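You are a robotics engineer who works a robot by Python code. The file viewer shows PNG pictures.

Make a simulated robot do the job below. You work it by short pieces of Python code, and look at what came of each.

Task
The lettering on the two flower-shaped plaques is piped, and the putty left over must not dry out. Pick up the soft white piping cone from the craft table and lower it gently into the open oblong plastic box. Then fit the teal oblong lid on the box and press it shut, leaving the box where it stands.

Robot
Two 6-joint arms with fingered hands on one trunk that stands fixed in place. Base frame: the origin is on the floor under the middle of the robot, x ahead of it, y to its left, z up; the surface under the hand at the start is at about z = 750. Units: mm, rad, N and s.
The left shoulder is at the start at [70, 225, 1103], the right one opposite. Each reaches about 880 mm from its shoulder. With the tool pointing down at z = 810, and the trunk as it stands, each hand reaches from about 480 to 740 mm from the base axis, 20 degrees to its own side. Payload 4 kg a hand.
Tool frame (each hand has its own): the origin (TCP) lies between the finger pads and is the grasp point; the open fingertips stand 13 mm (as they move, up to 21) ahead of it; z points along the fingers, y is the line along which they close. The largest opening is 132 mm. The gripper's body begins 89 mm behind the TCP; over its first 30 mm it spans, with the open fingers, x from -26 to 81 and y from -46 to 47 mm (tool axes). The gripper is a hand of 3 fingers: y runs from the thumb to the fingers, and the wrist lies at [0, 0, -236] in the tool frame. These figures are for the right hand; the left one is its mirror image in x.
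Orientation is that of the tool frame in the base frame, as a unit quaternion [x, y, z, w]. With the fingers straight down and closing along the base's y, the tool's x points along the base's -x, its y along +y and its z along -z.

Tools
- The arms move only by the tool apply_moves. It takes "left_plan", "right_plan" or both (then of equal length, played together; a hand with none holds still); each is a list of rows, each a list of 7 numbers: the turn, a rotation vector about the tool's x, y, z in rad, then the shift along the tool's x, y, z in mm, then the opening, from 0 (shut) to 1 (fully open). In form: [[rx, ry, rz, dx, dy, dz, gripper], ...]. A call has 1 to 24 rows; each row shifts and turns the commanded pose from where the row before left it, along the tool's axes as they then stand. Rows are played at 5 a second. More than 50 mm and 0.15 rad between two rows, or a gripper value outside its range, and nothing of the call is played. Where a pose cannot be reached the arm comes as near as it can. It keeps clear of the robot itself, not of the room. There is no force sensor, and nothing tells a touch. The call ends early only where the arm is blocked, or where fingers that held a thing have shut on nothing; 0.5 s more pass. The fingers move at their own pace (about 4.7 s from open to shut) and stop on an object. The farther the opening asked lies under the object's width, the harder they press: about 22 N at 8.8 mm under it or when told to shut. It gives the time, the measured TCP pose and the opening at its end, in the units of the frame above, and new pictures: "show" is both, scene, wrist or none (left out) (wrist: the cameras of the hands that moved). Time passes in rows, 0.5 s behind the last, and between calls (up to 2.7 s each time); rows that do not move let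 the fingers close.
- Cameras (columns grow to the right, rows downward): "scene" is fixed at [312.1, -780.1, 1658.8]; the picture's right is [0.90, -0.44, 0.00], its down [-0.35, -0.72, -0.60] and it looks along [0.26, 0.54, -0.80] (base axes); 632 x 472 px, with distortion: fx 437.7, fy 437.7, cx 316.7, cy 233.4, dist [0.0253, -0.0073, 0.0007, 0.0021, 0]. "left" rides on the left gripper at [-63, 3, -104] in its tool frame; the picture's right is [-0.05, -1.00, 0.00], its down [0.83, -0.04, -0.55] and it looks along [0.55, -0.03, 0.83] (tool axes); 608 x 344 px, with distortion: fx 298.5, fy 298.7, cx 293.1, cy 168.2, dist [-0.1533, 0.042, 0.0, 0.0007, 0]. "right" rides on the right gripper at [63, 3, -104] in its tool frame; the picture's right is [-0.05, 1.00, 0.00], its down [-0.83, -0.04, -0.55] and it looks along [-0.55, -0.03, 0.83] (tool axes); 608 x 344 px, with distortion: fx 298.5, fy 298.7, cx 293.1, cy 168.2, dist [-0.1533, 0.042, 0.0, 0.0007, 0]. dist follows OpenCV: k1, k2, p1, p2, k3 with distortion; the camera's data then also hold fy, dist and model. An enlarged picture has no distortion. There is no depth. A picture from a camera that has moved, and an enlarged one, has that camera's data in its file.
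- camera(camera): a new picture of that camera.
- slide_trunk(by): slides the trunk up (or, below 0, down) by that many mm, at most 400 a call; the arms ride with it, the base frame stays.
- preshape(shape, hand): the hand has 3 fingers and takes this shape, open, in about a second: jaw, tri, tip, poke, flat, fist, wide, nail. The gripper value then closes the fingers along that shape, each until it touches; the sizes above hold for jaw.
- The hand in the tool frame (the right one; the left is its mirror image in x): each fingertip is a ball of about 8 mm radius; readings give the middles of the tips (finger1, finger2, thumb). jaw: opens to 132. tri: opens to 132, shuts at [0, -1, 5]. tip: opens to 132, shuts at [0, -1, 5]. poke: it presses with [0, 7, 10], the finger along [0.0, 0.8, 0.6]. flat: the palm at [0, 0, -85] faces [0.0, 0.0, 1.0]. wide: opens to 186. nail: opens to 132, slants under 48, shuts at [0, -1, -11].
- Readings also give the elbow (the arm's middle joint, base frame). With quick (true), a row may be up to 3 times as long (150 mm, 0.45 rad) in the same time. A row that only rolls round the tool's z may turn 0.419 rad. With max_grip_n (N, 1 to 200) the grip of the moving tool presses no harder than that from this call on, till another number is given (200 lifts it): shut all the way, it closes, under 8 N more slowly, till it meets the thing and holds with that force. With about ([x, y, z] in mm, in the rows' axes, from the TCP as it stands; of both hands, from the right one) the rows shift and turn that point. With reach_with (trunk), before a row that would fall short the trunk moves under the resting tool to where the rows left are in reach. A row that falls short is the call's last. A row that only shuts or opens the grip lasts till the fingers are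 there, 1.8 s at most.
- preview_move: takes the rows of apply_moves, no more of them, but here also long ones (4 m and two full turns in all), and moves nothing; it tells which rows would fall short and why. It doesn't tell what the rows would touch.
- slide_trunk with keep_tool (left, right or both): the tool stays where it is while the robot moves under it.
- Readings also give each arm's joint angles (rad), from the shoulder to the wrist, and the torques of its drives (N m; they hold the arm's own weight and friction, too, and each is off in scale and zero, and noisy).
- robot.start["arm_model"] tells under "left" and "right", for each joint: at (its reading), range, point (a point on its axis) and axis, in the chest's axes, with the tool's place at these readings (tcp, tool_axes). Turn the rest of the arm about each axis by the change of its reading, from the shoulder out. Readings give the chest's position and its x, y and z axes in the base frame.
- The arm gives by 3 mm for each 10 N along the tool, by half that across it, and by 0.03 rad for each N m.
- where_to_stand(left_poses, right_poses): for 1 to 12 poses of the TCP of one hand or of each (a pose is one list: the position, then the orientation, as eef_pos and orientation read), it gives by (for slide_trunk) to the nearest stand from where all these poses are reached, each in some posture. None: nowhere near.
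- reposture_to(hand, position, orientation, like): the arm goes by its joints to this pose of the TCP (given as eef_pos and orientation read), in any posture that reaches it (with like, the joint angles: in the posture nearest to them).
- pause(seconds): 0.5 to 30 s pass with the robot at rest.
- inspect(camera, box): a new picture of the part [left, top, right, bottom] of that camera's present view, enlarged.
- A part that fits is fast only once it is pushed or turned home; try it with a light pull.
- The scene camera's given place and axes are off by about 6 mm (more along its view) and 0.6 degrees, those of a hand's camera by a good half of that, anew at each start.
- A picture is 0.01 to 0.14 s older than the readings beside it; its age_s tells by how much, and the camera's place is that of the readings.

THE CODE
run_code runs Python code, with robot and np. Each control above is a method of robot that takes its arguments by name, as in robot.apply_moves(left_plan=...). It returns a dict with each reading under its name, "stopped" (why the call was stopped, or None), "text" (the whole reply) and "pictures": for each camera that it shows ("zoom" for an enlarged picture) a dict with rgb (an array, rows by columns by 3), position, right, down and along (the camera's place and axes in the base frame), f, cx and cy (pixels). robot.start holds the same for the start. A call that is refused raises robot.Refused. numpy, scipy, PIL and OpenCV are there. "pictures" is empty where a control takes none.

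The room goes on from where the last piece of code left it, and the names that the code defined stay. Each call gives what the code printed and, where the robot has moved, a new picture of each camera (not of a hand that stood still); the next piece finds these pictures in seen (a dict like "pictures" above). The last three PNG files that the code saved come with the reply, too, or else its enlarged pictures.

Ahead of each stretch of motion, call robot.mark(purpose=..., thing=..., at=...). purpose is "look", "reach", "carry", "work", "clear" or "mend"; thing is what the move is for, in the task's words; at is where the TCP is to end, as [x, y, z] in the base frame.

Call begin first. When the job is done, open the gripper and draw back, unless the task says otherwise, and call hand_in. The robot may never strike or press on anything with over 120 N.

Request:
begin()

```text
The code runs in /workdir/runs/start0.
clock: 0.0
left_eef_pos: [660.4, 225.7, 1028.5]
left_orientation: [0.0, 1.0, 0.0, -0.001]
left_gripper_width: 131.8
left_shape: jaw
left_fingertips: [[-12.0, 74.4, 4.8], [12.1, 74.6, 5.5], [0.0, -74.9, 4.0]]
left_joint angles: [2.36, 0.0, 0.0, 0.993, 0.0, -1.349, 1.571]
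left_joint torques: [15.83, 0.76, -1.02, -6.82, -0.04, 0.16, 0.2]
left_elbow: [320.4, 225.7, 1307.5]
right_eef_pos: [659.6, -223.9, 939.5]
right_orientation: [0.0, 1.0, 0.0, -0.001]
right_gripper_width: 131.8
right_shape: jaw
right_fingertips: [[11.9, 73.8, 5.6], [-12.0, 74.4, 5.0], [-0.1, -74.2, 3.5]]
right_joint angles: [2.279, 0.0, 0.0, 1.127, 0.0, -1.134, -1.571]
right_joint torques: [17.62, 1.0, -0.65, -6.96, 0.04, -0.25, 0.05]
right_elbow: [335.4, -221.7, 1290.3]
trunk travel left (down, up): [-636.0, 204.0]
chest position: [22.0, 0.3, 1101.5]
chest axes: [[0.9998, 0.0, -0.0193], [0.0, 1.0, 0.0], [0.0193, 0.0, 0.9998]]
at 0 s; pictures: scene, right, left
```

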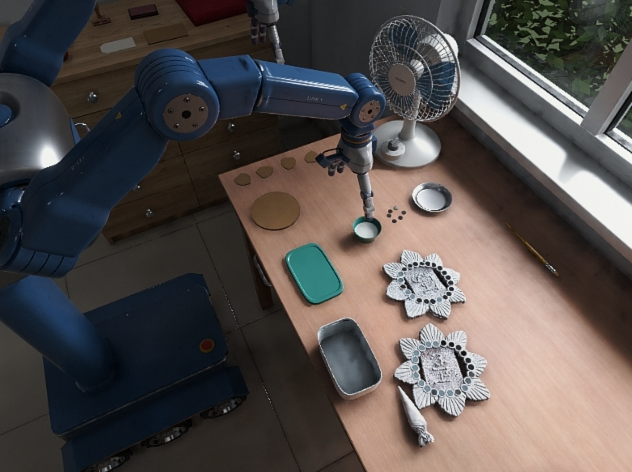

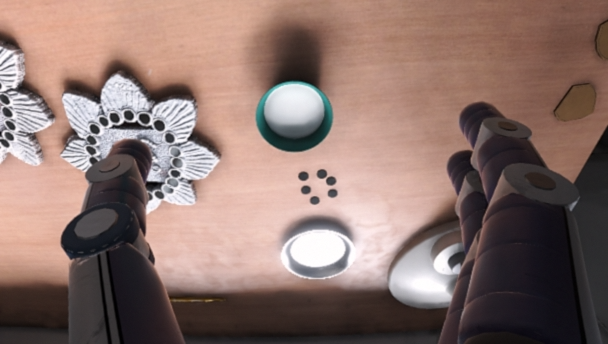

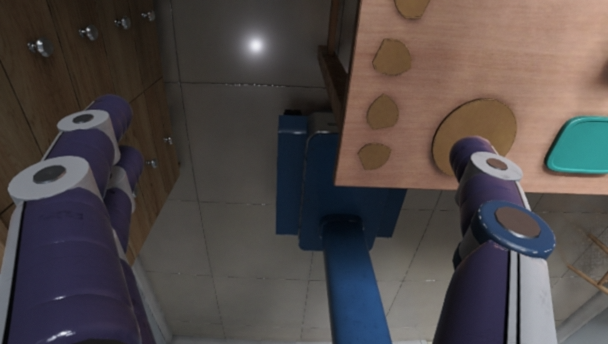

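```python
import json
print({k:v for k,v in robot.start.items() if k not in ('pictures','text')})
for k,p in robot.start['pictures'].items():
    print(k,{a:b for a,b in p.items() if a!='rgb'})
from PIL import Image
z1=robot.inspect(camera='scene',box=[300,300,460,460])
z2=robot.inspect(camera='scene',box=[265,225,365,325])
z3=robot.inspect(camera='scene',box=[375,375,455,455])
print(z1['text'])
```

```text
{'stopped': None, 'clock': 0.0, 'left_eef_pos': [660.4, 225.7, 1028.5], 'left_orientation': [0.0, 1.0, 0.0, -0.001], 'left_gripper_width': 131.8, 'left_shape': 'jaw', 'left_fingertips': [[-12.0, 74.4, 4.8], [12.1, 74.6, 5.5], [0.0, -74.9, 4.0]], 'left_joint angles': [2.36, 0.0, 0.0, 0.993, 0.0, -1.349, 1.571], 'left_joint torques': [15.83, 0.76, -1.02, -6.82, -0.04, 0.16, 0.2], 'left_elbow': [320.4, 225.7, 1307.5], 'right_eef_pos': [659.6, -223.9, 939.5], 'right_orientation': [0.0, 1.0, 0.0, -0.001], 'right_gripper_width': 131.8, 'right_shape': 'jaw', 'right_fingertips': [[11.9, 73.8, 5.6], [-12.0, 74.4, 5.0], [-0.1, -74.2, 3.5]], 'right_joint angles': [2.279, 0.0, 0.0, 1.127, 0.0, -1.134, -1.571], 'right_joint torques': [17.62, 1.0, -0.65, -6.96, 0.04, -0.25, 0.05], 'right_elbow': [335.4, -221.7, 1290.3], 'trunk travel left (down, up)': [-636.0, 204.0], 'chest position': [22.0, 0.3, 1101.5], 'chest axes': [[0.9998, 0.0, -0.0193], [0.0, 1.0, 0.0], [0.0193, 0.0, 0.9998]], 'arm_model': {'left': {'at': [2.36021, 0.00052, 0.0, 0.99292, -0.00017, -1.34931, 1.5701], 'range': [[-1.15192, 2.96706], [-0.40143, 2.56563], [0.0, 0.0], [0.03491, 2.51327], [-2.86234, 2.86234], [-2.00713, 2.00713], [-3.00197, 3.00197]], 'point': [[48.7, 155.0, 1.4], [48.7, 225.0, 1.4], [115.5, 225.0, 71.4], [293.1, 225.2, 214.0], [398.5, 225.2, 224.9], [610.7, 225.3, 185.3], [612.7, 225.3, 130.4]],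 'axis': [[0.0, -1.0, 0.0], [-0.7234, 0.0, 0.6904], [0.0, 0.0, 0.0], [-0.0004, 1.0, -0.0004], [-0.9831, -0.0003, 0.1832], [0.0003, -1.0, 0.0001], [-0.0373, 0.0001, 0.9993]], 'slides': [False, False, False, False, False, False, False], 'tcp': [619.5, 225.2, -50.8], 'tool_axes': [[-0.9993, 0.0004, -0.0373], [0.0004, 1.0, -0.0001], [0.0373, -0.0001, -0.9993]]}, 'right': {'at': [2.2794, 0.0, 0.0, 1.12783, 0.0, -1.13429, -1.5708], 'range': [[-1.15192, 2.96706], [-0.40143, 2.56563], [0.0, 0.0], [0.03491, 2.51327], [-2.86234, 2.86234], [-2.00713, 2.00713], [-3.00197, 3.00197]], 'point': [[48.7, -155.0, 1.4], [48.7, -225.0, 1.4], [121.0, -225.0, 65.7], [309.5, -225.0, 193.6], [414.7, -225.0, 181.6], [613.6, -225.0, 97.6], [615.6, -225.0, 42.6]], 'axis': [[0.0, -1.0, 0.0], [0.6653, 0.0, -0.7466], [0.0, 0.0, 0.0], [0.0, 1.0, 0.0], [0.9211, 0.0, -0.3893], [0.0, -1.0, 0.0], [0.0365, 0.0, -0.9993]], 'slides': [False, False, False, False, False, False, False], 'tcp': [622.2, -225.0, -138.6], 'tool_axes': [[-0.9993, 0.0001, -0.0365], [0.0001, 1.0, 0.0], [0.0365, 0.0, -0.9993]]}}}
scene {'position': array([ 312.1, -780.1, 1658.8]), 'right': array([ 0.8973, -0.4415,  0.    ]), 'down': array([-0.3536, -0.7186, -0.5988]), 'along': array([ 0.2644,  0.5373, -0.8009]), 'f': 437.7, 'cx': 316.7, 'cy': 233.4, 'fy': 437.7, 'dist': array([ 0.0253, -0.0073,  0.0007,  0.0021,  0.    ]), 'model': 'radial', 'age_s': 0.048}
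right {'position': array([ 595.1, -222. , 1043.1]), 'right': array([ 0.0516,  0.9986, -0.001 ]), 'down': array([ 0.8321, -0.0424,  0.5529]), 'along': array([ 0.5521, -0.0294, -0.8333]), 'f': 298.5, 'cx': 293.1, 'cy': 168.2, 'fy': 298.7, 'dist': array([-0.1533,  0.042 ,  0.    ,  0.0007,  0.    ]), 'model': 'radial', 'age_s': 0.046}
left {'position': array([ 722.4,  228.7, 1129.2]), 'right': array([ 5.120e-02, -9.987e-01,  6.000e-04]), 'down': array([-0.8302, -0.0422,  0.5558]), 'along': array([-0.5551, -0.0289, -0.8313]), 'f': 298.5, 'cx': 293.1, 'cy': 168.2, 'fy': 298.7, 'dist': array([-0.1533,  0.042 ,  0.    ,  0.0007,  0.    ]), 'model': 'radial', 'age_s': 0.042}
2.98 times; it has an f, cx and cy of its own
at 0 s; pictures: 002_zoom.png, 003_zoom.png, 004_zoom.png
```

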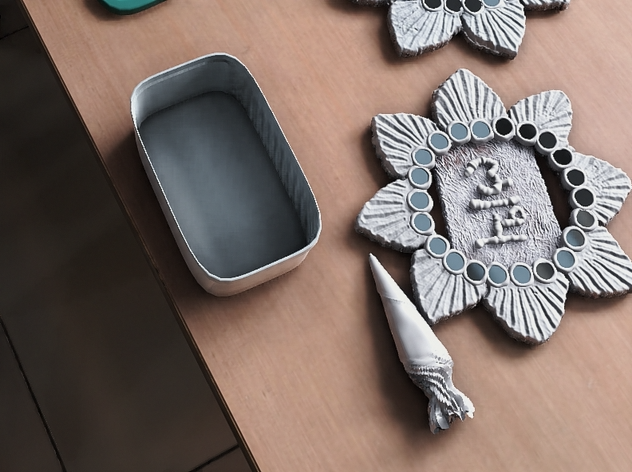

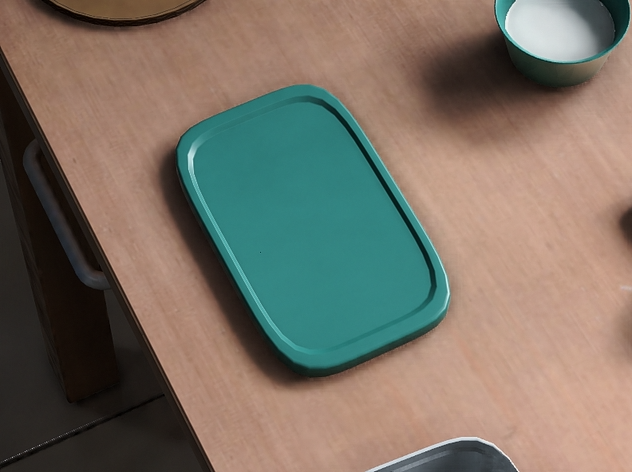

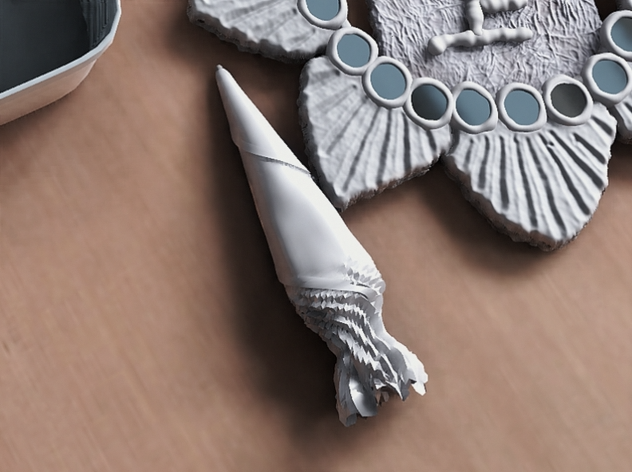

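```python
import cv2
from scipy.spatial.transform import Rotation as Rot
def ray(p,u,v):
    if p.get('dist') is not None and np.any(p['dist']):
        K=np.array([[p['f'],0,p['cx']],[0,p.get('fy',p['f']),p['cy']],[0,0,1.]])
        x,y=cv2.undistortPointsIter(np.array([[[u,v]]],float),K,np.array(p['dist'],float),None,None,(3,100,1e-9))[0,0]
    else:
        x,y=(u-p['cx'])/p['f'],(v-p['cy'])/p.get('fy',p['f'])
    d=np.array(p['along'])+x*np.array(p['right'])+y*np.array(p['down'])
    return np.array(p['position'],float),d/np.linalg.norm(d)
def onz(p,u,v,z):
    o,d=ray(p,u,v); return o+d*(z-o[2])/d[2]
def proj(p,P):
    P=np.atleast_2d(np.array(P,float))-p['position']
    X=np.c_[P@p['right'],P@p['down'],P@p['along']]
    K=np.array([[p['f'],0,p['cx']],[0,p.get('fy',p['f']),p['cy']],[0,0,1.]])
    d=np.array(p['dist'],float) if p.get('dist') is not None else np.zeros(5)
    return cv2.projectPoints(X,np.zeros(3),np.zeros(3),K,d)[0][:,0]
def tri(rays):
    A=np.zeros((3,3));b=np.zeros(3)
    for o,d in rays:
        M=np.eye(3)-np.outer(d,d);A+=M;b+=M@o
    X=np.linalg.solve(A,b)
    return X,[np.linalg.norm(np.cross(X-o,d)) for o,d in rays]
np.set_printoptions(precision=1,suppress=True)
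Z1,Z2,Z3=[z['pictures']['zoom'] for z in (z1,z2,z3)]
print({a:b for a,b in Z1.items() if a!='rgb'})
S0=robot.start['pictures']
# table height by triangulation
a=robot.inspect(camera='scene',box=[340,170,460,260])['pictures']['zoom']
b=robot.inspect(camera='right',box=[230,130,400,230])['pictures']['zoom']
c=robot.inspect(camera='left',box=[320,0,608,200])['pictures']['zoom']
print('cone tip',onz(Z3,219,67,753),'tail',onz(Z3,385,405,762),'fat',onz(Z3,330,275,768), onz(Z3,282,285,768), onz(Z3,383,270,768))
for nm,uv in dict(a=(180,150),b=(310,85),c=(448,290),d=(310,372)).items(): print('lid',onz(Z2,*uv,760))
for uv in [(132,95),(225,54),(321,225),(218,280)]: print('box',onz(Z1,*uv,810))
```

```text
{'position': array([ 312.1, -780.1, 1658.8]), 'right': array([ 0.9, -0.4,  0. ]), 'down': array([-0.4, -0.7, -0.6]), 'along': array([ 0.3,  0.5, -0.8]), 'f': 1302.3, 'cx': 128.9, 'cy': -197.3, 'age_s': 0.048}
cone tip [ 588.8 -595.   753. ] tail [ 575.8 -710.   762. ] fat [ 580.3 -670.4  768. ] [ 564.7 -666.2  768. ] [ 596.6 -676.7  768. ]
lid [ 509.7 -208.4  760. ]
lid [ 588.7 -200.9  760. ]
lid [ 595.5 -343.7  760. ]
lid [ 514.  -354.3  760. ]
box [ 482.  -439.8  810. ]
box [ 555.1 -441.1  810. ]
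box [ 552.7 -576.1  810. ]
box [ 475.3 -577.4  810. ]
at 0 s; pictures: 005_zoom.png, 006_zoom.png, 007_zoom.png
```

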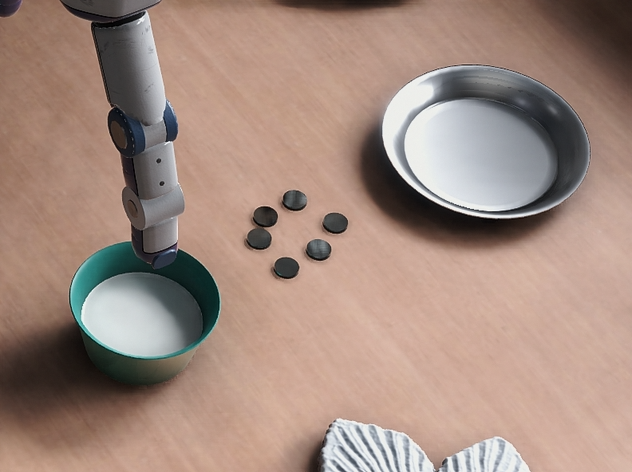

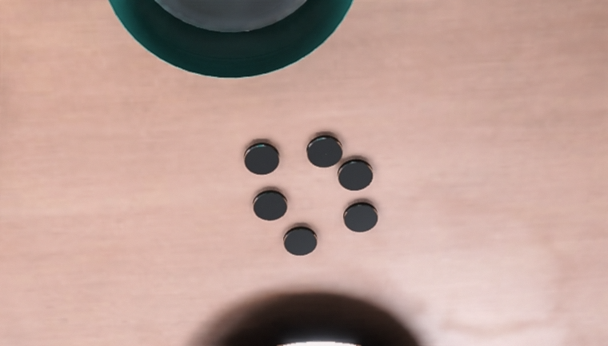

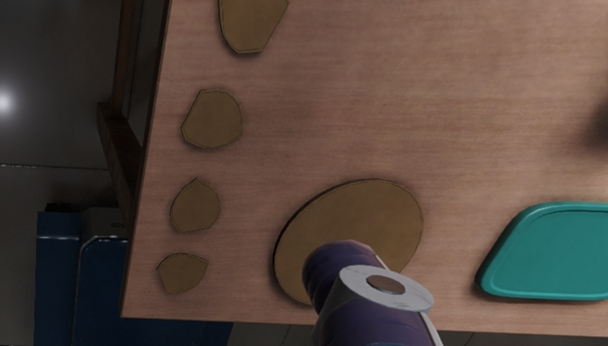

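```python
np.set_printoptions(precision=3,suppress=True)
sa=[(286,267),(259,238),(265,215),(294,199),(335,222),(318,248)]
sb=[(261,158),(324,151),(355,174),(361,216),(300,240),(269,205)]
for p,q in zip(sa,sb):
    print(tri([ray(a,*p),ray(b,*q)]), onz(a,*p,752), onz(b,*q,752))
d=robot.inspect(camera='scene',box=[205,130,335,240])['pictures']['zoom']
e=robot.inspect(camera='scene',box=[300,310,400,410])['pictures']['zoom']
print(onz(c,122,316,750))
```

```text
(array([ 814.433, -219.762,  739.425]), [np.float64(4.879370408256071), np.float64(4.879370408255862)]) [ 812.919 -224.808  752.   ] [ 799.747 -220.795  752.   ]
(array([ 813.458, -196.253,  737.589]), [np.float64(4.656104122939083), np.float64(4.656104122939163)]) [ 810.692 -202.763  752.   ] [ 797.872 -198.601  752.   ]
(array([ 824.883, -184.322,  737.019]), [np.float64(4.5669701949856), np.float64(4.566970194985567)]) [ 821.49  -191.167  752.   ] [ 808.42  -187.543  752.   ]
(array([ 845.079, -181.445,  736.492]), [np.float64(4.163721015472583), np.float64(4.163721015472424)]) [ 840.568 -188.636  752.   ] [ 827.61  -184.989  752.   ]
(array([ 854.452, -205.387,  738.491]), [np.float64(4.283487467135828), np.float64(4.283487467135669)]) [ 851.106 -210.913  752.   ] [ 837.867 -207.481  752.   ]
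(array([ 835.591, -217.219,  740.316]), [np.float64(4.680406279861459), np.float64(4.680406279861578)]) [ 834.041 -221.521  752.   ] [ 820.802 -218.571  752.   ]
[440.364 146.994 750.   ]
at 0 s; pictures: 008_zoom.png, 009_zoom.png
```

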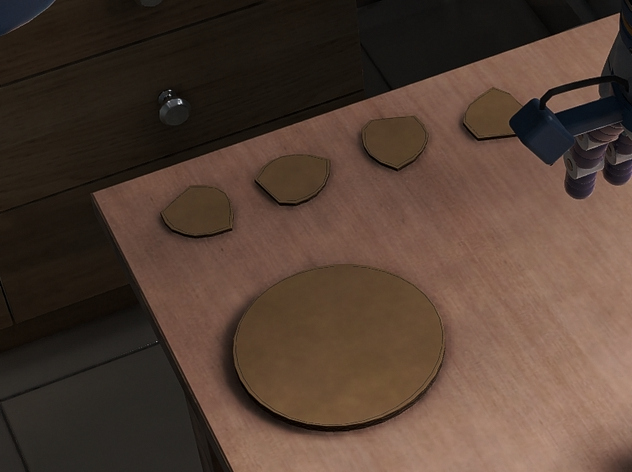

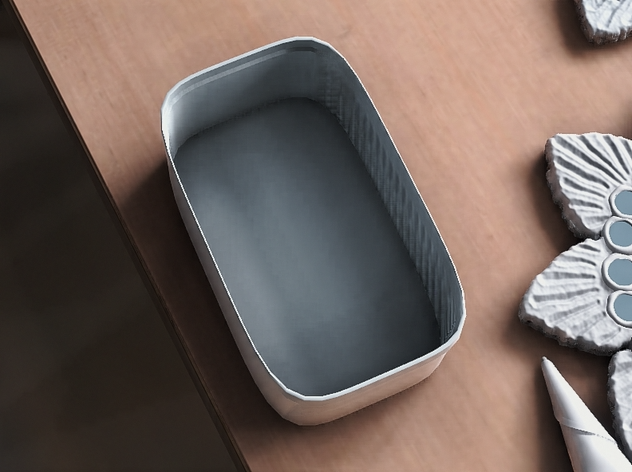

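```python
R0=Rot.from_quat([0,1,0,0])
def ori(yaw,tilt=0,lean=0):
    # yaw about base z from start orientation; tilt: fingers swing toward -tool x ; lean: fingers swing toward +tool y
    return Rot.from_euler('z',yaw,degrees=True)*R0*Rot.from_euler('y',-tilt,degrees=True)*Rot.from_euler('x',-lean,degrees=True)
print(ori(-90,15,5).as_matrix().T)
for t,l in [(0,0),(5,0),(10,0),(15,0),(20,0),(25,0),(10,5),(15,5),(20,5),(10,10)]:
    r=robot.where_to_stand(right_poses=[[575,-665,763]+list(ori(-96,t,l).as_quat())])
    print(t,l,r['text'])
print(onz(d,92,194,750),onz(c,122,316,750))
```

```text
[[-0.     0.966 -0.259]
 [ 0.996  0.023  0.084]
 [ 0.087 -0.258 -0.962]]
0 0 by: None
5 0 by: None
10 0 by: None
15 0 by: None
20 0 by: None
25 0 by: None
10 5 by: None
15 5 by: None
20 5 by: -100.0
10 10 by: None
[449.251 142.671 750.   ] [440.364 146.994 750.   ]
at 0 s; pictures: scene
```

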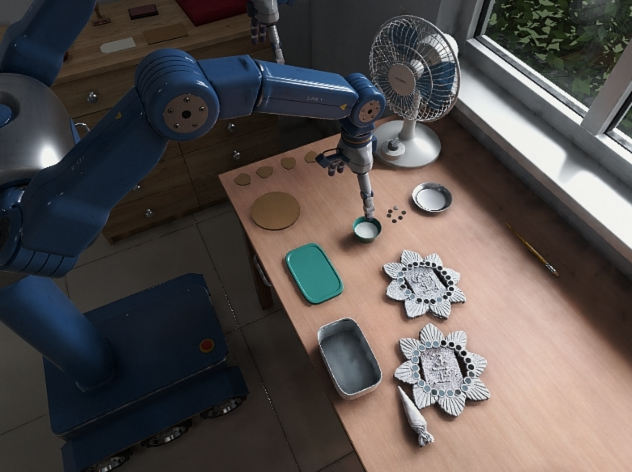

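```python
for P in ([568,-660,765],[568,-650,810]):
  for l in (0,5,10,15,20):
    print(P,l,[(t,robot.where_to_stand(right_poses=[P+list(ori(-96,t,l).as_quat())])['by']) for t in (0,5,10,15,20,25,30,35)])
def rows_between(p0,Ra,p1,Rb,g,n):
    pass
cur=robot.start
p0=np.array(cur['right_eef_pos']);Ra=Rot.from_quat(cur['right_orientation'])
Rb=ori(-96,20,5);p1=np.array([568,-660,765.])
row=list((Ra.inv()*Rb).as_rotvec())+list(Ra.inv().apply(p1-p0))+[1]
r=robot.preview_move(right_plan=[row]);print(r)
```

```text
[568, -660, 765] 0 [(0, None), (5, None), (10, None), (15, None), (20, None), (25, -100.0), (30, -100.0), (35, -100.0)]
[568, -660, 765] 5 [(0, None), (5, None), (10, None), (15, -100.0), (20, -100.0), (25, -100.0), (30, -100.0), (35, -100.0)]
[568, -660, 765] 10 [(0, None), (5, None), (10, -100.0), (15, -100.0), (20, -100.0), (25, -100.0), (30, -100.0), (35, -100.0)]
[568, -660, 765] 15 [(0, None), (5, -100.0), (10, -100.0), (15, -100.0), (20, -100.0), (25, -100.0), (30, -100.0), (35, -100.0)]
[568, -660, 765] 20 [(0, -100.0), (5, -100.0), (10, -100.0), (15, -100.0), (20, -100.0), (25, -100.0), (30, -100.0), (35, -100.0)]
[568, -650, 810] 0 [(0, None), (5, None), (10, None), (15, None), (20, None), (25, 0.0), (30, -100.0), (35, -100.0)]
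[568, -650, 810] 5 [(0, None), (5, None), (10, None), (15, 0.0), (20, 0.0), (25, 0.0), (30, -100.0), (35, -100.0)]
[568, -650, 810] 10 [(0, None), (5, None), (10, 0.0), (15, 0.0), (20, 0.0), (25, -100.0), (30, -100.0), (35, -100.0)]
[568, -650, 810] 15 [(0, 0.0), (5, 0.0), (10, 0.0), (15, 0.0), (20, 0.0), (25, -100.0), (30, -100.0), (35, -100.0)]
[568, -650, 810] 20 [(0, 0.0), (5, 0.0), (10, 0.0), (15, 0.0), (20, -100.0), (25, -100.0), (30, -100.0), (35, -100.0)]
{'stopped': None, 'text': 'every row is in reach\nright fingertips at the last pose, as now bent (base frame): [[643.0, -657.0, 763.0], [640.0, -680.0, 771.0], [493.0, -657.0, 755.0]]', 'every row is in reach': '', 'right fingertips at the last pose, as now bent (base frame)': [[643.0, -657.0, 763.0], [640.0, -680.0, 771.0], [493.0, -657.0, 755.0]], 'pictures': {}}
at 0 s; pictures: scene
```

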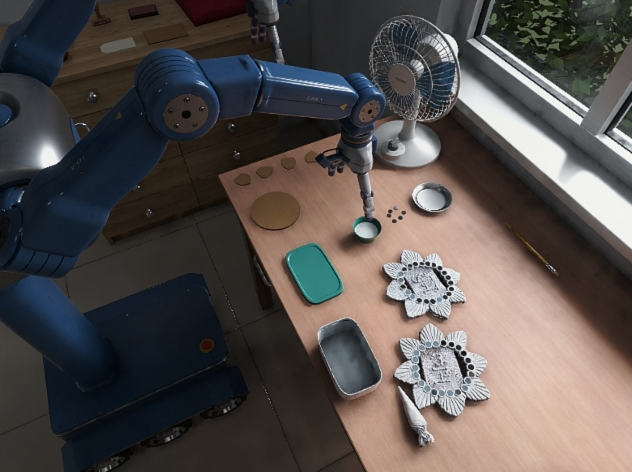

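```python
from scipy.spatial.transform import Slerp
class St: pass
st=St(); st.p=np.array(robot.start['right_eef_pos']); st.R=Rot.from_quat(robot.start['right_orientation']); st.g=1.0
log=[]
def mkrows(poses):
    p,R=st.p.copy(),st.R; rows=[]
    for q,Q,g in poses:
        rows.append([float(x) for x in list((R.inv()*Q).as_rotvec())+list(R.inv().apply(np.array(q,float)-p))+[g]]); p,R=np.array(q,float),Q
    return rows
def seg(p0,Ra,g0,p1,Rb,g1,step=35,rstep=0.13,n=None):
    p0=np.array(p0,float);p1=np.array(p1,float)
    if n is None: n=max(1,int(np.ceil(max(np.linalg.norm(p1-p0)/step,(Ra.inv()*Rb).magnitude()/rstep))))
    s=Slerp([0,1],Rot.concatenate([Ra,Rb]))
    return [(p0+(p1-p0)*t,s(t),g0+(g1-g0)*t) for t in np.arange(1,n+1)/n]
def to(p1,Rb=None,g1=None,**k):
    return seg(st.p,st.R,st.g,p1,st.R if Rb is None else Rb,st.g if g1 is None else g1,**k)
def report(r):
    mp=np.array(r['right_eef_pos']);mR=Rot.from_quat(r['right_orientation'])
    print('t',r['clock'],'stopped',r['stopped'],'pos',mp,'err',mp-st.p,'roterr(base,deg)',np.degrees((mR*st.R.inv()).as_rotvec()),'w',r['right_gripper_width'])
    print(' tips',r['right_fingertips'],'base',(mR.apply(r['right_fingertips'])+mp).round(1).tolist())
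    print(' q',r['right_joint angles'],'tau',r['right_joint torques'],'chest',r['chest position'])
def play(poses,show='both',**k):
    rows=mkrows(poses)
    r=robot.apply_moves(right_plan=rows,show=show,**k)
    st.p,st.R,st.g=np.array(poses[-1][0],float),poses[-1][1],poses[-1][2]
    log.append(r); report(r); return r
def prev(poses): print(robot.preview_move(right_plan=mkrows(poses))['text'])
P1=np.array([575,-400,920.]);Q1=ori(-90,4,3)
prev([(P1,Q1,1),([560,-640,850],ori(-96,15,8),.5),([568,-662,763],ori(-96,15,8),.5)])
robot.mark(purpose='reach',thing='soft white piping cone',at=[568,-662,765])
r=play(to(P1,Q1,0.95))
V1=r['pictures']['right']
z=robot.inspect(camera='right',box=[130,40,430,290]); W1=z['pictures']['zoom']
```

```text
every row is in reach
right fingertips at the last pose, as now bent (base frame): [[642.0, -658.0, 765.0], [640.0, -681.0, 772.0], [494.0, -659.0, 749.0]]
t 3.9 stopped None pos [ 573.4 -402.7  919.5] err [-1.6 -2.7 -0.5] roterr(base,deg) [ 0.024 -0.324  0.069] w 127.5
 tips [[11.7, 70.6, 6.1], [-12.7, 71.5, 6.4], [0.2, -73.4, 3.6]] base [[644.2, -391.1, 916.7], [645.2, -415.5, 918.1], [500.3, -403.1, 911.7]]
 q [2.532, 0.466, 0.0, 1.557, -0.548, -0.899, 0.044] tau [14.15, -4.56, -0.44, -6.47, -0.06, -0.2, 0.12] chest [21.8, 0.1, 1102.3]
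at 4 s; pictures: scene, right, 105_zoom.png
```

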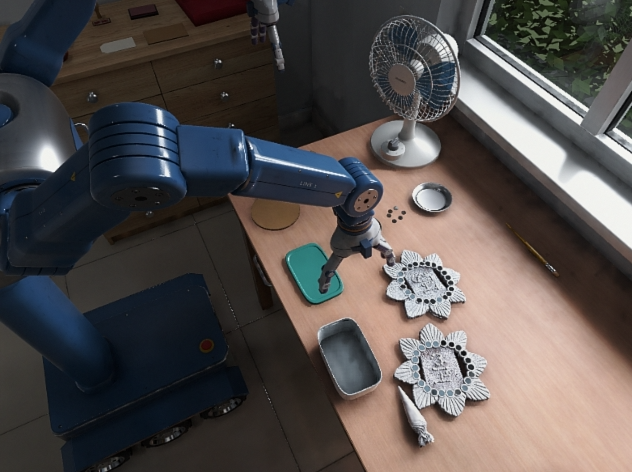

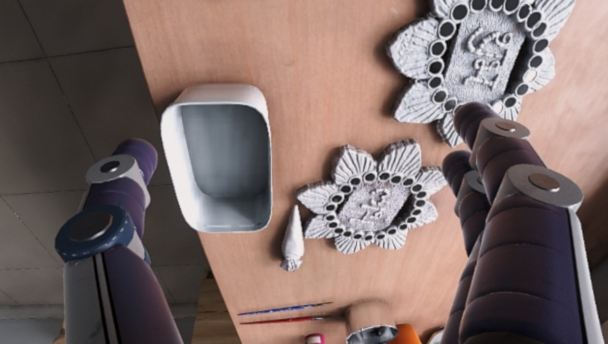

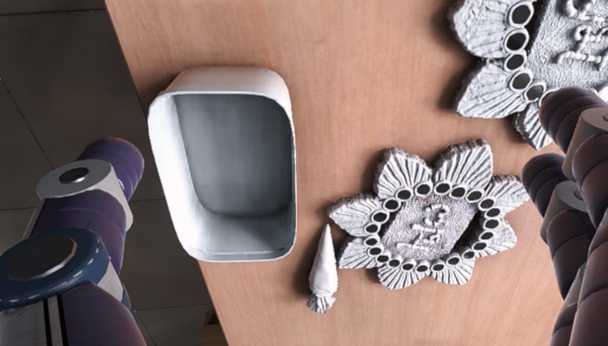

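```python
def zoom(cam,box): return robot.inspect(camera=cam,box=box)['pictures']['zoom']
W1b=zoom('right',[150,75,290,160]); W1c=zoom('right',[150,155,290,240]); W1d=zoom('right',[250,185,400,280])
print({k:v for k,v in V1.items() if k!='rgb'})
```

```text
{'position': array([ 570.5, -331.4, 1017.3]), 'right': array([ 0.997, -0.049,  0.061]), 'down': array([-0.076, -0.791,  0.607]), 'along': array([ 0.018, -0.61 , -0.792]), 'f': 298.5, 'cx': 293.1, 'cy': 168.2, 'fy': 298.7, 'dist': array([-0.153,  0.042,  0.   ,  0.001,  0.   ]), 'model': 'radial', 'age_s': 0.04}
at 4 s; pictures: 107_zoom.png, 108_zoom.png, 109_zoom.png
```

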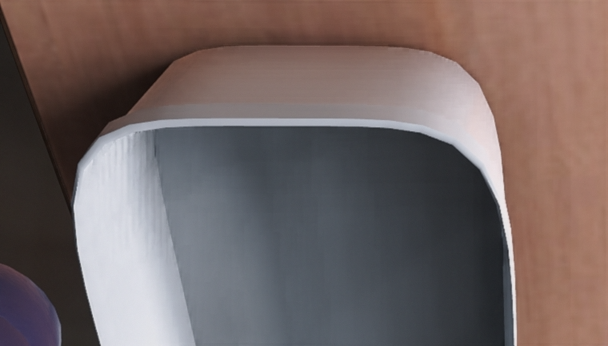

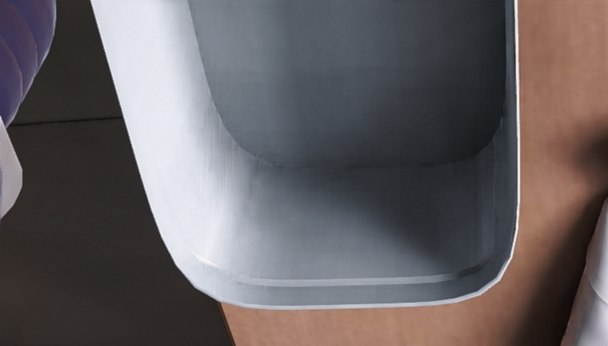

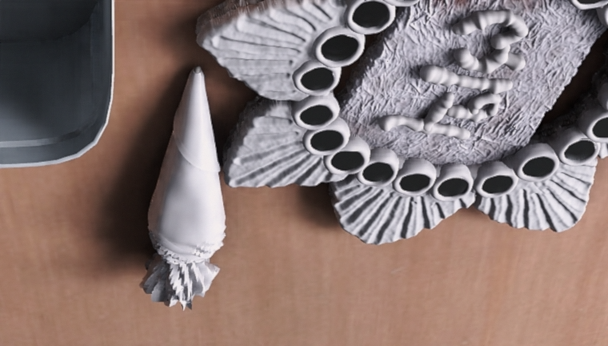

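```python
print('tip',tri([ray(Z3,219,67),ray(W1d,197,68)]), onz(W1d,197,68,755),onz(W1d,197,68,765))
print('fat',onz(W1d,148,225,767),onz(W1d,225,225,767), 'tail',onz(W1d,180,290,767))
print('petal',onz(W1d,228,184,760),onz(Z3,341,207,760),tri([ray(W1d,228,184),ray(Z3,341,205)]))
rimS=[(162,105),(168,90),(180,80),(220,62),(267,43),(300,36),(318,38),(340,55),(370,100),(400,158),(430,217),(455,270),(465,300),(466,318),(459,337),(443,351),(400,371),(360,388),(330,398),(303,400),(283,391),(262,367),(235,315),(205,252),(180,192),(166,155),(161,125)]
rimWb=[(73,200),(78,165),(98,137),(130,123),(175,118),(270,118),(360,119),(420,125),(458,143),(485,170),(502,200),(512,240),(517,320),(82,280)]
rimWc=[(100,50),(125,140),(158,230),(175,264),(195,288),(222,303),(260,309),(340,308),(430,306),(475,297),(500,279),(514,250),(519,200),(519,100)]
from scipy.optimize import least_squares
def sdf(P,cx,cy,yaw,w,l,rad):
    c,s=np.cos(yaw),np.sin(yaw);D=P[:,:2]-[cx,cy]
    q=np.abs(np.c_[D[:,0]*c+D[:,1]*s,-D[:,0]*s+D[:,1]*c])-[w/2-rad,l/2-rad]
    return np.linalg.norm(np.maximum(q,0),axis=1)+np.minimum(q.max(1),0)-rad
def fitrr(P):
    s=least_squares(lambda x:sdf(P,*x),[*P[:,:2].mean(0),0,95,155,22]);x=s.x.copy();x[2]=np.degrees(x[2]);return x,np.std(s.fun)
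for zz in (795,800,805,810,815,820):
    print(zz,'S',fitrr(np.array([onz(e,*p,zz) for p in rimS])),'\n    W',fitrr(np.array([onz(W1b,*p,zz) for p in rimWb]+[onz(W1c,*p,zz) for p in rimWc])))
print(onz(W1b,300,45,750),onz(W1c,360,166,752))
S1=zoom('scene',[305,235,405,310])
tips=Rot.from_quat(r['right_orientation']).apply(r['right_fingertips'])+r['right_eef_pos']
print(proj(S1,tips))
```

```text
tip (array([ 582.791, -594.062,  753.287]), [np.float64(5.789252529975459), np.float64(5.789252529975618)]) [ 577.245 -589.704  755.   ] [ 576.988 -579.856  765.   ]
fat [ 554.481 -659.649  767.   ] [ 584.091 -663.495  767.   ] tail [ 564.463 -703.691  767.   ]
petal [ 586.298 -647.839  760.   ] [ 598.012 -653.237  760.   ] (array([ 592.236, -651.771,  759.378]), [np.float64(6.134216261005953), np.float64(6.134216261005941)])
795 S (array([ 519.164, -504.507,   -3.687,   93.82 ,  154.567,   27.229]), np.float64(0.6547825509226874)) 
    W (array([ 506.418, -508.247,   -4.543,   95.818,  158.398,   28.103]), np.float64(0.6261422907065876))
800 S (array([ 517.966, -506.102,   -3.687,   93.277,  153.673,   27.071]), np.float64(0.6509924227048448)) 
    W (array([ 507.859, -504.27 ,   -4.543,   93.663,  154.836,   27.471]), np.float64(0.612059018306876))
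805 S (array([ 516.767, -507.697,   -3.687,   92.734,  152.778,   26.914]), np.float64(0.6472022944869887)) 
    W (array([ 509.301, -500.292,   -4.543,   91.508,  151.273,   26.839]), np.float64(0.5979757459121485))
810 S (array([ 515.569, -509.292,   -3.687,   92.191,  151.883,   26.756]), np.float64(0.6434121662691153)) 
    W (array([ 510.742, -496.314,   -4.543,   89.353,  147.71 ,   26.207]), np.float64(0.5838924735190567))
815 S (array([ 514.37 , -510.888,   -3.687,   91.648,  150.989,   26.598]), np.float64(0.639622038051231)) 
    W (array([ 512.183, -492.337,   -4.543,   87.198,  144.147,   25.575]), np.float64(0.5698092011269591))
820 S (array([ 513.172, -512.483,   -3.687,   91.105,  150.094,   26.441]), np.float64(0.6358319098333972)) 
    W (array([ 513.625, -488.359,   -4.543,   85.043,  140.585,   24.943]), np.float64(0.5557259287333318))
[ 510.7  -431.33  750.  ] [ 500.655 -571.93   752.   ]
[[465.956 136.532]
 [508.684 190.195]
 [ 82.775 346.39 ]]
at 4 s; pictures: 110_zoom.png
```

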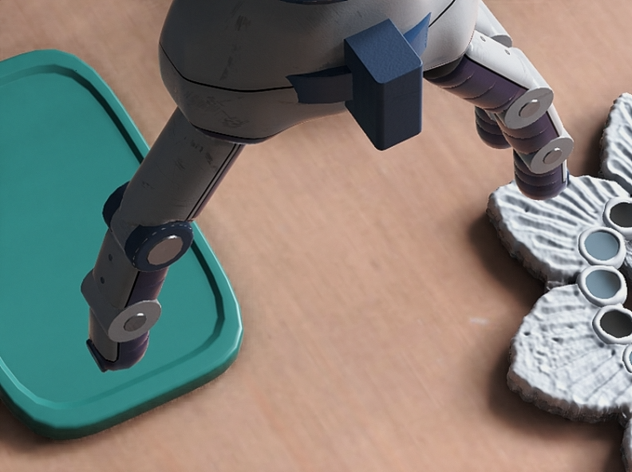

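```python
QG=ori(-96.5,15,7)
poses=to([563,-652,832],QG,0.44,step=30)
prev(poses)
r=play(poses)
V2=r['pictures']['right']
W2=zoom('right',[200,0,440,170]); S2=zoom('scene',[360,340,480,460])
```

```text
every row is in reach
right fingertips at the last pose, as now bent (base frame): [[635.0, -649.0, 832.0], [632.0, -672.0, 838.0], [491.0, -648.0, 819.0]]
t 6.3 stopped None pos [ 561.2 -653.5  832.9] err [-1.8 -1.5  0.9] roterr(base,deg) [ 0.45  -0.159  0.214] w 54.3
 tips [[11.5, 35.9, 4.8], [-12.4, 35.7, 5.5], [-0.8, -33.8, 3.6]] base [[598.4, -646.5, 829.7], [595.7, -669.7, 835.0], [528.0, -652.6, 825.6]]
 q [2.213, 0.826, 0.0, 1.075, -0.801, -0.836, -0.164] tau [13.17, -8.25, -0.74, -6.61, -0.2, -0.21, 0.01] chest [21.7, 0.4, 1102.3]
at 6 s; pictures: scene, right, 113_zoom.png, 114_zoom.png
```

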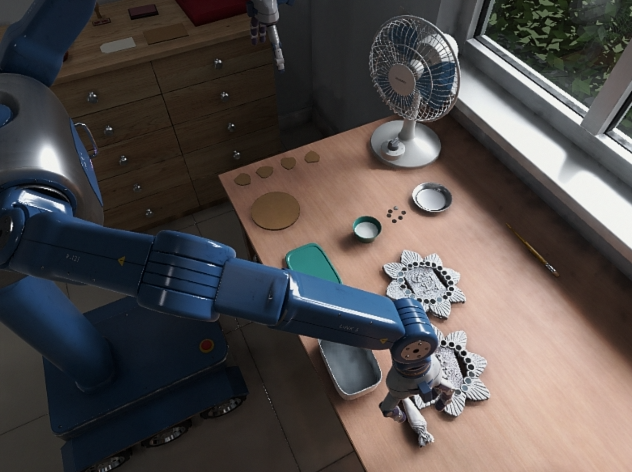

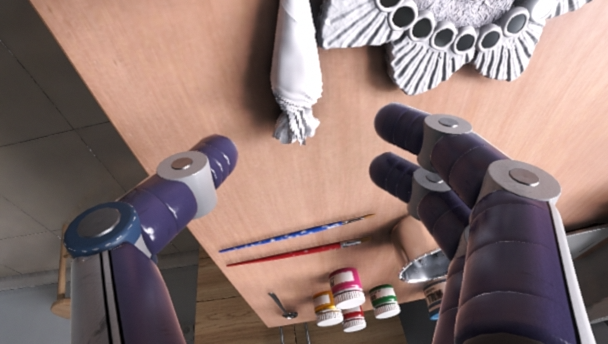

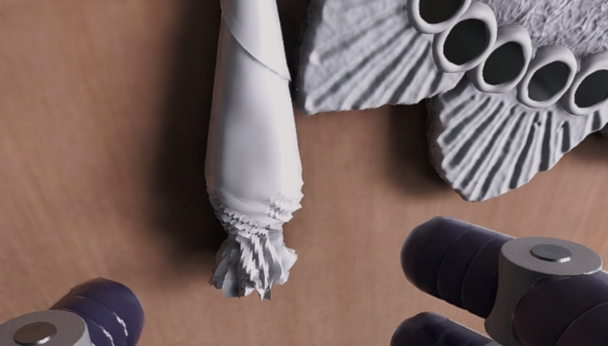

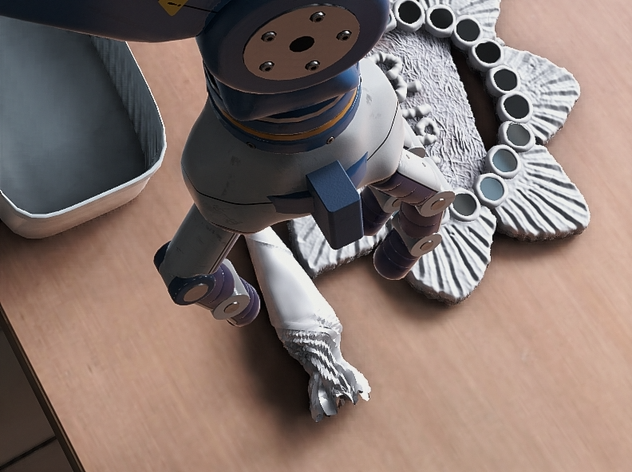

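```python
from PIL import ImageDraw
def ortho(p,x0,x1,y0,y1,z,s=4,grid=10,off=(0,0,0)):
    xs=np.arange(x0,x1,1/s);ys=np.arange(y1,y0,-1/s)
    X,Y=np.meshgrid(xs,ys);uv=proj(p,np.c_[X.ravel(),Y.ravel(),np.full(X.size,z)]+np.array(off)).reshape(*X.shape,2).astype(np.float32)
    im=Image.fromarray(cv2.remap(np.ascontiguousarray(p['rgb']).astype(np.uint8),uv[...,0],uv[...,1],cv2.INTER_CUBIC));dr=ImageDraw.Draw(im,'RGBA')
    for x in range(int(np.ceil(x0/grid))*grid,int(x1),grid): dr.line([((x-x0)*s,0),((x-x0)*s,im.height)],fill=(255,255,0,60));dr.text(((x-x0)*s+1,0),str(x),fill=(255,255,0))
    for y in range(int(np.ceil(y0/grid))*grid,int(y1),grid): dr.line([(0,(y1-y)*s),(im.width,(y1-y)*s)],fill=(255,255,0,60));dr.text((0,(y1-y)*s),str(y),fill=(255,255,0))
    return im
def hcat(ims,name):
    o=Image.new('RGB',(sum(i.width for i in ims),max(i.height for i in ims)));x=0
    for i in ims:o.paste(i,(x,0));x+=i.width
    o.save(name)
hcat([ortho(W2,530,640,-725,-580,765),ortho(W1d,530,640,-725,-580,765),ortho(Z3,530,640,-725,-580,765,off=(11.5,-3,0))],'o.png')
print('petal',tri([ray(W1d,230,184),ray(W2,306,112)]),'petal2',tri([ray(W1d,370,243),ray(W2,472,200)]))
def pose(r): return np.array(r['right_eef_pos']),Rot.from_quat(r['right_orientation'])
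def toolray(r,p,u,v):
    o,d=ray(p,u,v);P,R=pose(r);return R.inv().apply(o-P),R.inv().apply(d)
def toolx(r,p,u,v,x):
    o,d=toolray(r,p,u,v);return o+d*(x-o[0])/d[0]
for uv,x in [((98,222),12),((182,163),11),((521,177),23),((448,123),22)]: print('w54',toolx(r,V2,*uv,x))
for uv,x in [((94,224),12),((110,166),11),((544,181),23),((507,127),22)]: print('w127',toolx(log[0],V1,*uv,x))
print(proj(V2,pose(r)[1].apply(r['right_fingertips'])+pose(r)[0]))
```

```text
petal (array([ 587.662, -646.748,  761.224]), [np.float64(0.6939972654100597), np.float64(0.6939972654100849)]) petal2 (array([ 643.115, -687.654,  763.784]), [np.float64(0.5415887254211693), np.float64(0.5415887254210322)])
w54 [ 12.    -52.822 -48.888]
w54 [ 11.    -38.08  -19.308]
w54 [ 23.     53.717 -51.138]
w54 [ 22.     49.459 -20.009]
w127 [ 12.    -55.135 -47.219]
w127 [ 11.    -67.897 -15.29 ]
w127 [ 23.     60.963 -50.66 ]
w127 [ 22.     70.777 -20.128]
[[383.303 121.031]
 [376.594 169.608]
 [215.256 156.519]]
at 6 s; pictures: o.png
```

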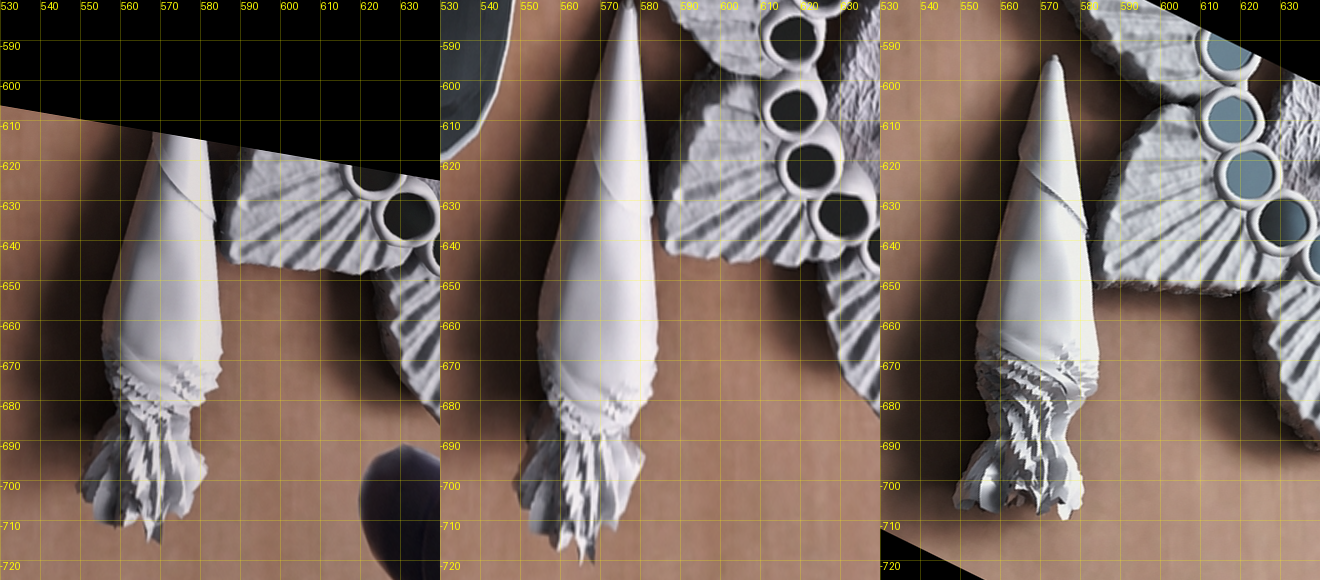

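```python
QG=ori(-102,16,10)
C=np.array([568.8,-675,766.]);T=C-QG.apply([0,0,4.5]);off=np.array([-1.6,-1.7,0.4])
poses=to(T-off+[-1,3,16],QG,0.35,n=4)
poses+=seg(poses[-1][0],QG,.35,T-off,QG,.35,n=2)
t=robot.preview_move(right_plan=mkrows(poses))['text'];print(t)
if 'every row is in reach' in t:
    robot.mark(purpose='reach',thing='soft white piping cone',at=T.round().tolist())
    r=play(poses);V3=r['pictures']['right']
    W3=zoom('right',[160,20,460,220]); S3=zoom('scene',[375,380,465,470])
```

```text
every row is in reach
right fingertips at the last pose, as now bent (base frame): [[608.0, -669.0, 768.0], [603.0, -691.0, 774.0], [537.0, -668.0, 761.0]]
t 8.0 stopped None pos [ 568.6 -673.6  771.9] err [-1.29  -1.657  2.04 ] roterr(base,deg) [ 0.336  0.192 -0.105] w 45.7
 tips [[11.8, 30.7, 5.3], [-11.5, 31.2, 5.0], [0.8, -31.5, 4.0]] base [[601.4, -669.0, 768.7], [597.2, -690.9, 775.3], [538.5, -669.0, 762.8]]
 q [1.967, 0.784, 0.0, 0.925, -0.627, -0.712, -0.164] tau [13.23, -4.77, -0.74, -5.88, 0.07, -0.12, 0.17] chest [21.5, 0.6, 1102.4]
at 8 s; pictures: scene, right, 118_zoom.png, 119_zoom.png
```

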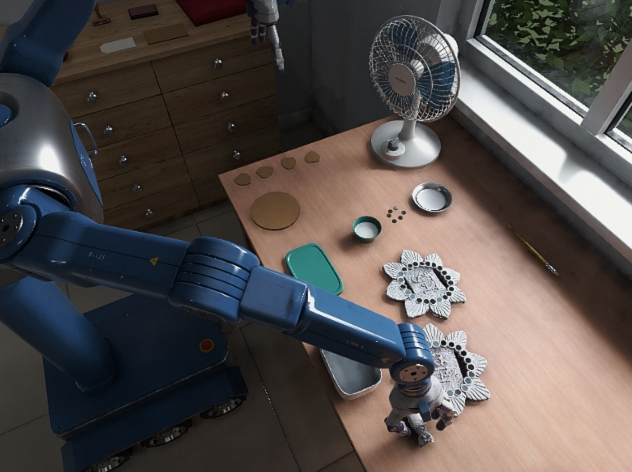

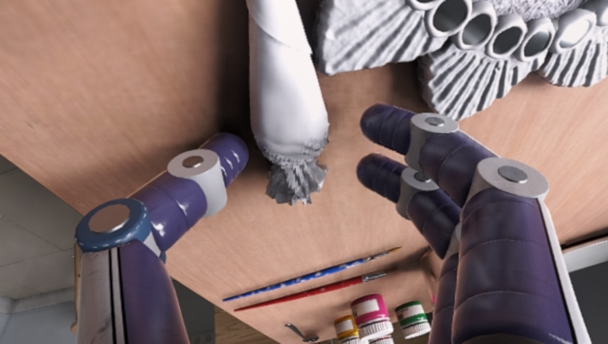

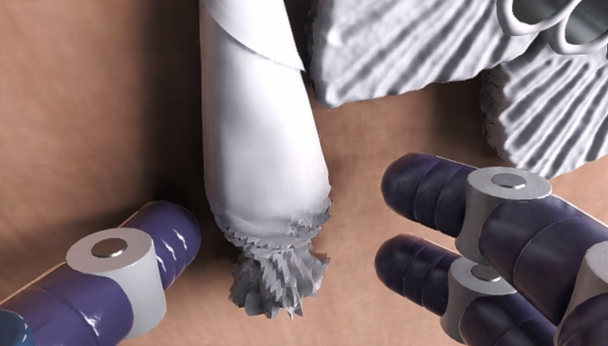

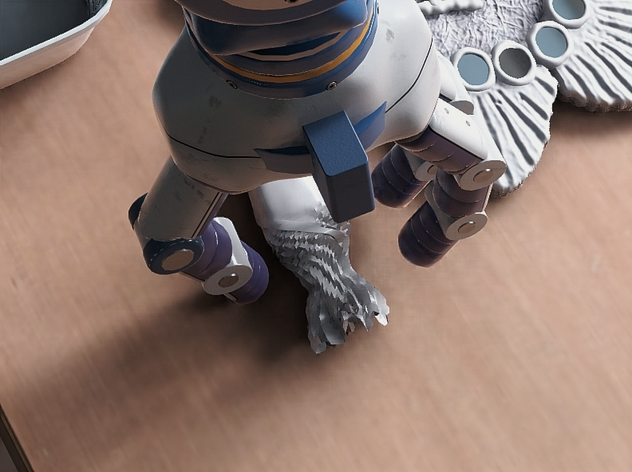

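```python
print('petal',tri([ray(W1d,230,184),ray(W2,306,112),ray(W3,331,106)]))
def edgepts(p,rows,c0,c1):
    im=p['rgb'].astype(float);out=[]
    red=cv2.GaussianBlur(im[...,0],(0,0),0.8)
    for v,(a_,b_) in zip(rows,zip(c0,c1)):
        g=np.gradient(red[v]);i=a_+np.argmax(g[a_:b_]);dd=(g[i-1]-g[i+1])/(2*(g[i-1]-2*g[i]+g[i+1]));out.append((i+dd,v))
    return out
E1=edgepts(V1,[10,50,90,300],[115,125,135,215],[140,150,160,230]);E2=edgepts(V2,[10,60,120,240],[0,25,70,190],[25,60,120,225]);E3=edgepts(V3,[100,150,190,290],[0,30,60,175],[25,70,105,215])
for zz in (746,750,754):
    print(zz)
    for p,E in ((V1,E1),(V2,E2),(V3,E3)): print('  ',[onz(p,*uv,zz)[:2].round(1).tolist() for uv in E])
print(onz(W3,205,180,765),onz(W3,331,180,765))
hcat([ortho(W3,530,640,-725,-580,765)],'o.png')
```

```text
petal (array([ 588.429, -646.51 ,  761.838]), [np.float64(1.5471374300769802), np.float64(0.21501930410642686), np.float64(1.7037975403333783)])
746
   [[443.6, -358.8], [443.3, -393.2], [442.9, -432.1], [438.2, -824.6]]
   [[427.1, -594.1], [423.2, -622.2], [439.8, -674.0], [437.4, -848.6]]
   [[472.4, -625.4], [453.8, -647.8], [448.2, -678.1], [436.8, -844.7]]
750
   [[445.5, -358.3], [445.2, -392.3], [444.8, -430.6], [440.2, -817.3]]
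   [[430.2, -593.5], [426.4, -620.9], [442.7, -671.5], [440.3, -842.0]]
   [[476.2, -623.8], [458.3, -645.4], [452.9, -674.6], [441.9, -835.0]]
754
   [[447.4, -357.9], [447.1, -391.4], [446.7, -429.2], [442.1, -810.0]]
   [[433.4, -592.8], [429.7, -619.5], [445.5, -669.0], [443.2, -835.3]]
   [[480.0, -622.3], [462.8, -643.0], [457.6, -671.1], [447.1, -825.2]]
[ 558.321 -654.537  765.   ] [ 587.183 -665.295  765.   ]
at 8 s; pictures: o.png
```

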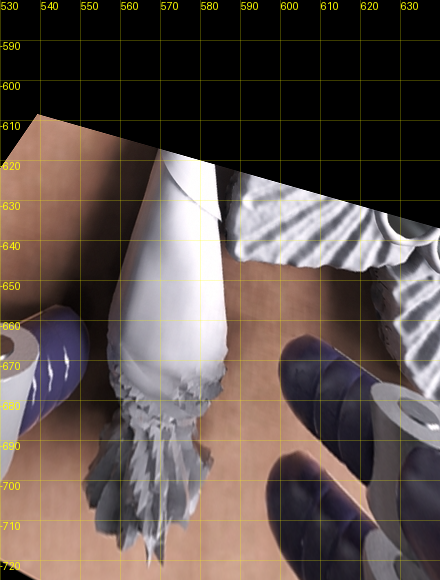

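```python
p=st.p+QG.apply([0,-3,0])+[0,0.5,-0.8]
poses=[(p,QG,0.3),(p,QG,0.0),(p,QG,0.0),(p,QG,0.0)]
r=play(poses,max_grip_n=4);V4=r['pictures']['right']
W4=zoom('right',[160,20,460,220]); S4=zoom('scene',[375,380,465,470])
```

```text
t 11.2 stopped None pos [ 566.5 -672.7  768.1] err [-0.47  -1.731 -0.459] roterr(base,deg) [0.469 0.042 0.089] w 9.7
 tips [[11.8, 14.7, 5.7], [-12.7, 8.1, 5.8], [0.1, -17.0, 3.5]] base [[583.8, -665.6, 762.0], [572.5, -687.7, 767.3], [550.4, -671.0, 761.9]]
 q [1.983, 0.792, 0.0, 0.951, -0.653, -0.7, -0.143] tau [12.81, -3.94, -0.79, -6.3, 0.01, -0.35, 0.05] chest [21.8, 0.4, 1102.3]
at 11 s; pictures: scene, right, 122_zoom.png, 123_zoom.png
```

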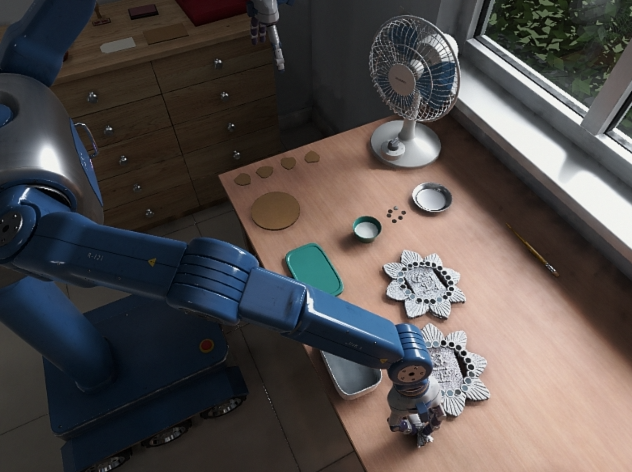

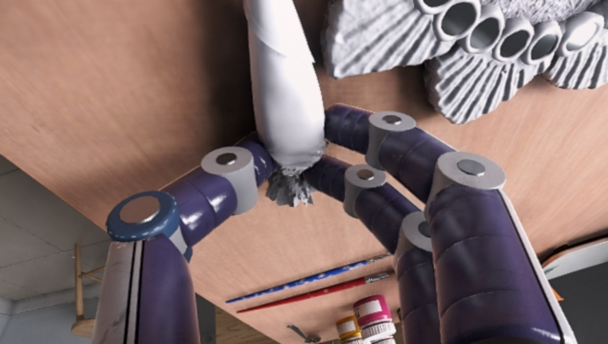

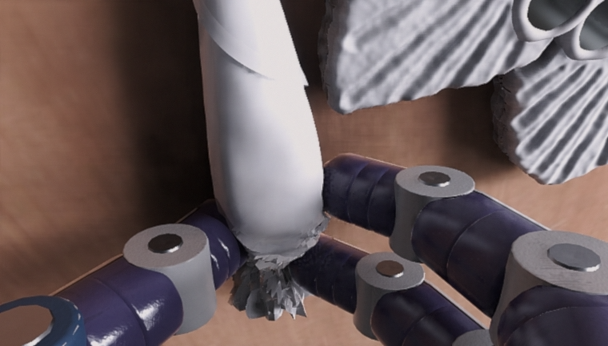

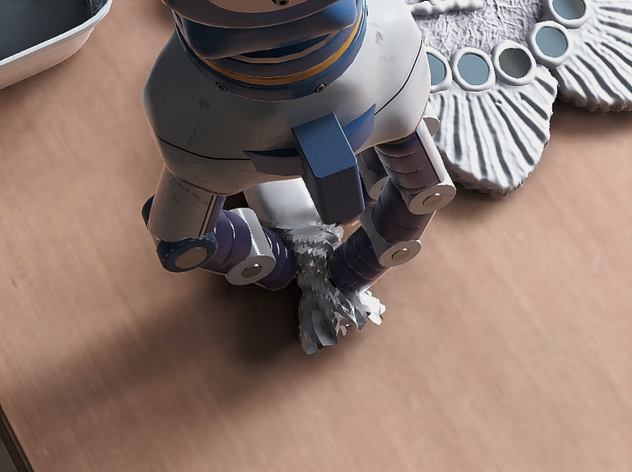

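```python
robot.mark(purpose='carry',thing='soft white piping cone',at=[503,-528,775])
p0=st.p.copy()
poses=[(p0+[0,0,6],QG,0),(p0+[-1,1,15],QG,0),(p0+[-2,3,28],QG,0)]
Q5=ori(-104,10,4)
poses+=seg(poses[-1][0],QG,0,[548,-640,855],Q5,0,n=4)
r=play(poses);V5=r['pictures']['right']
W5=zoom('right',[130,0,470,220]); S5=zoom('scene',[350,340,460,450])
```

```text
t 13.1 stopped None pos [ 545.9 -640.9  855.4] err [-2.1 -0.9  0.4] roterr(base,deg) [0.267 0.066 0.356] w 8.9
 tips [[12.4, 14.6, 5.9], [-12.6, 7.4, 6.2], [0.1, -17.0, 3.5]] base [[563.1, -633.4, 848.5], [550.3, -655.7, 851.9], [529.5, -637.6, 850.8]]
 q [2.26, 0.827, 0.0, 1.045, -0.728, -0.993, -0.105] tau [13.41, -7.84, -0.62, -6.71, -0.06, -0.24, -0.03] chest [21.7, 0.3, 1102.3]
at 13 s; pictures: scene, right, 126_zoom.png, 127_zoom.png
```

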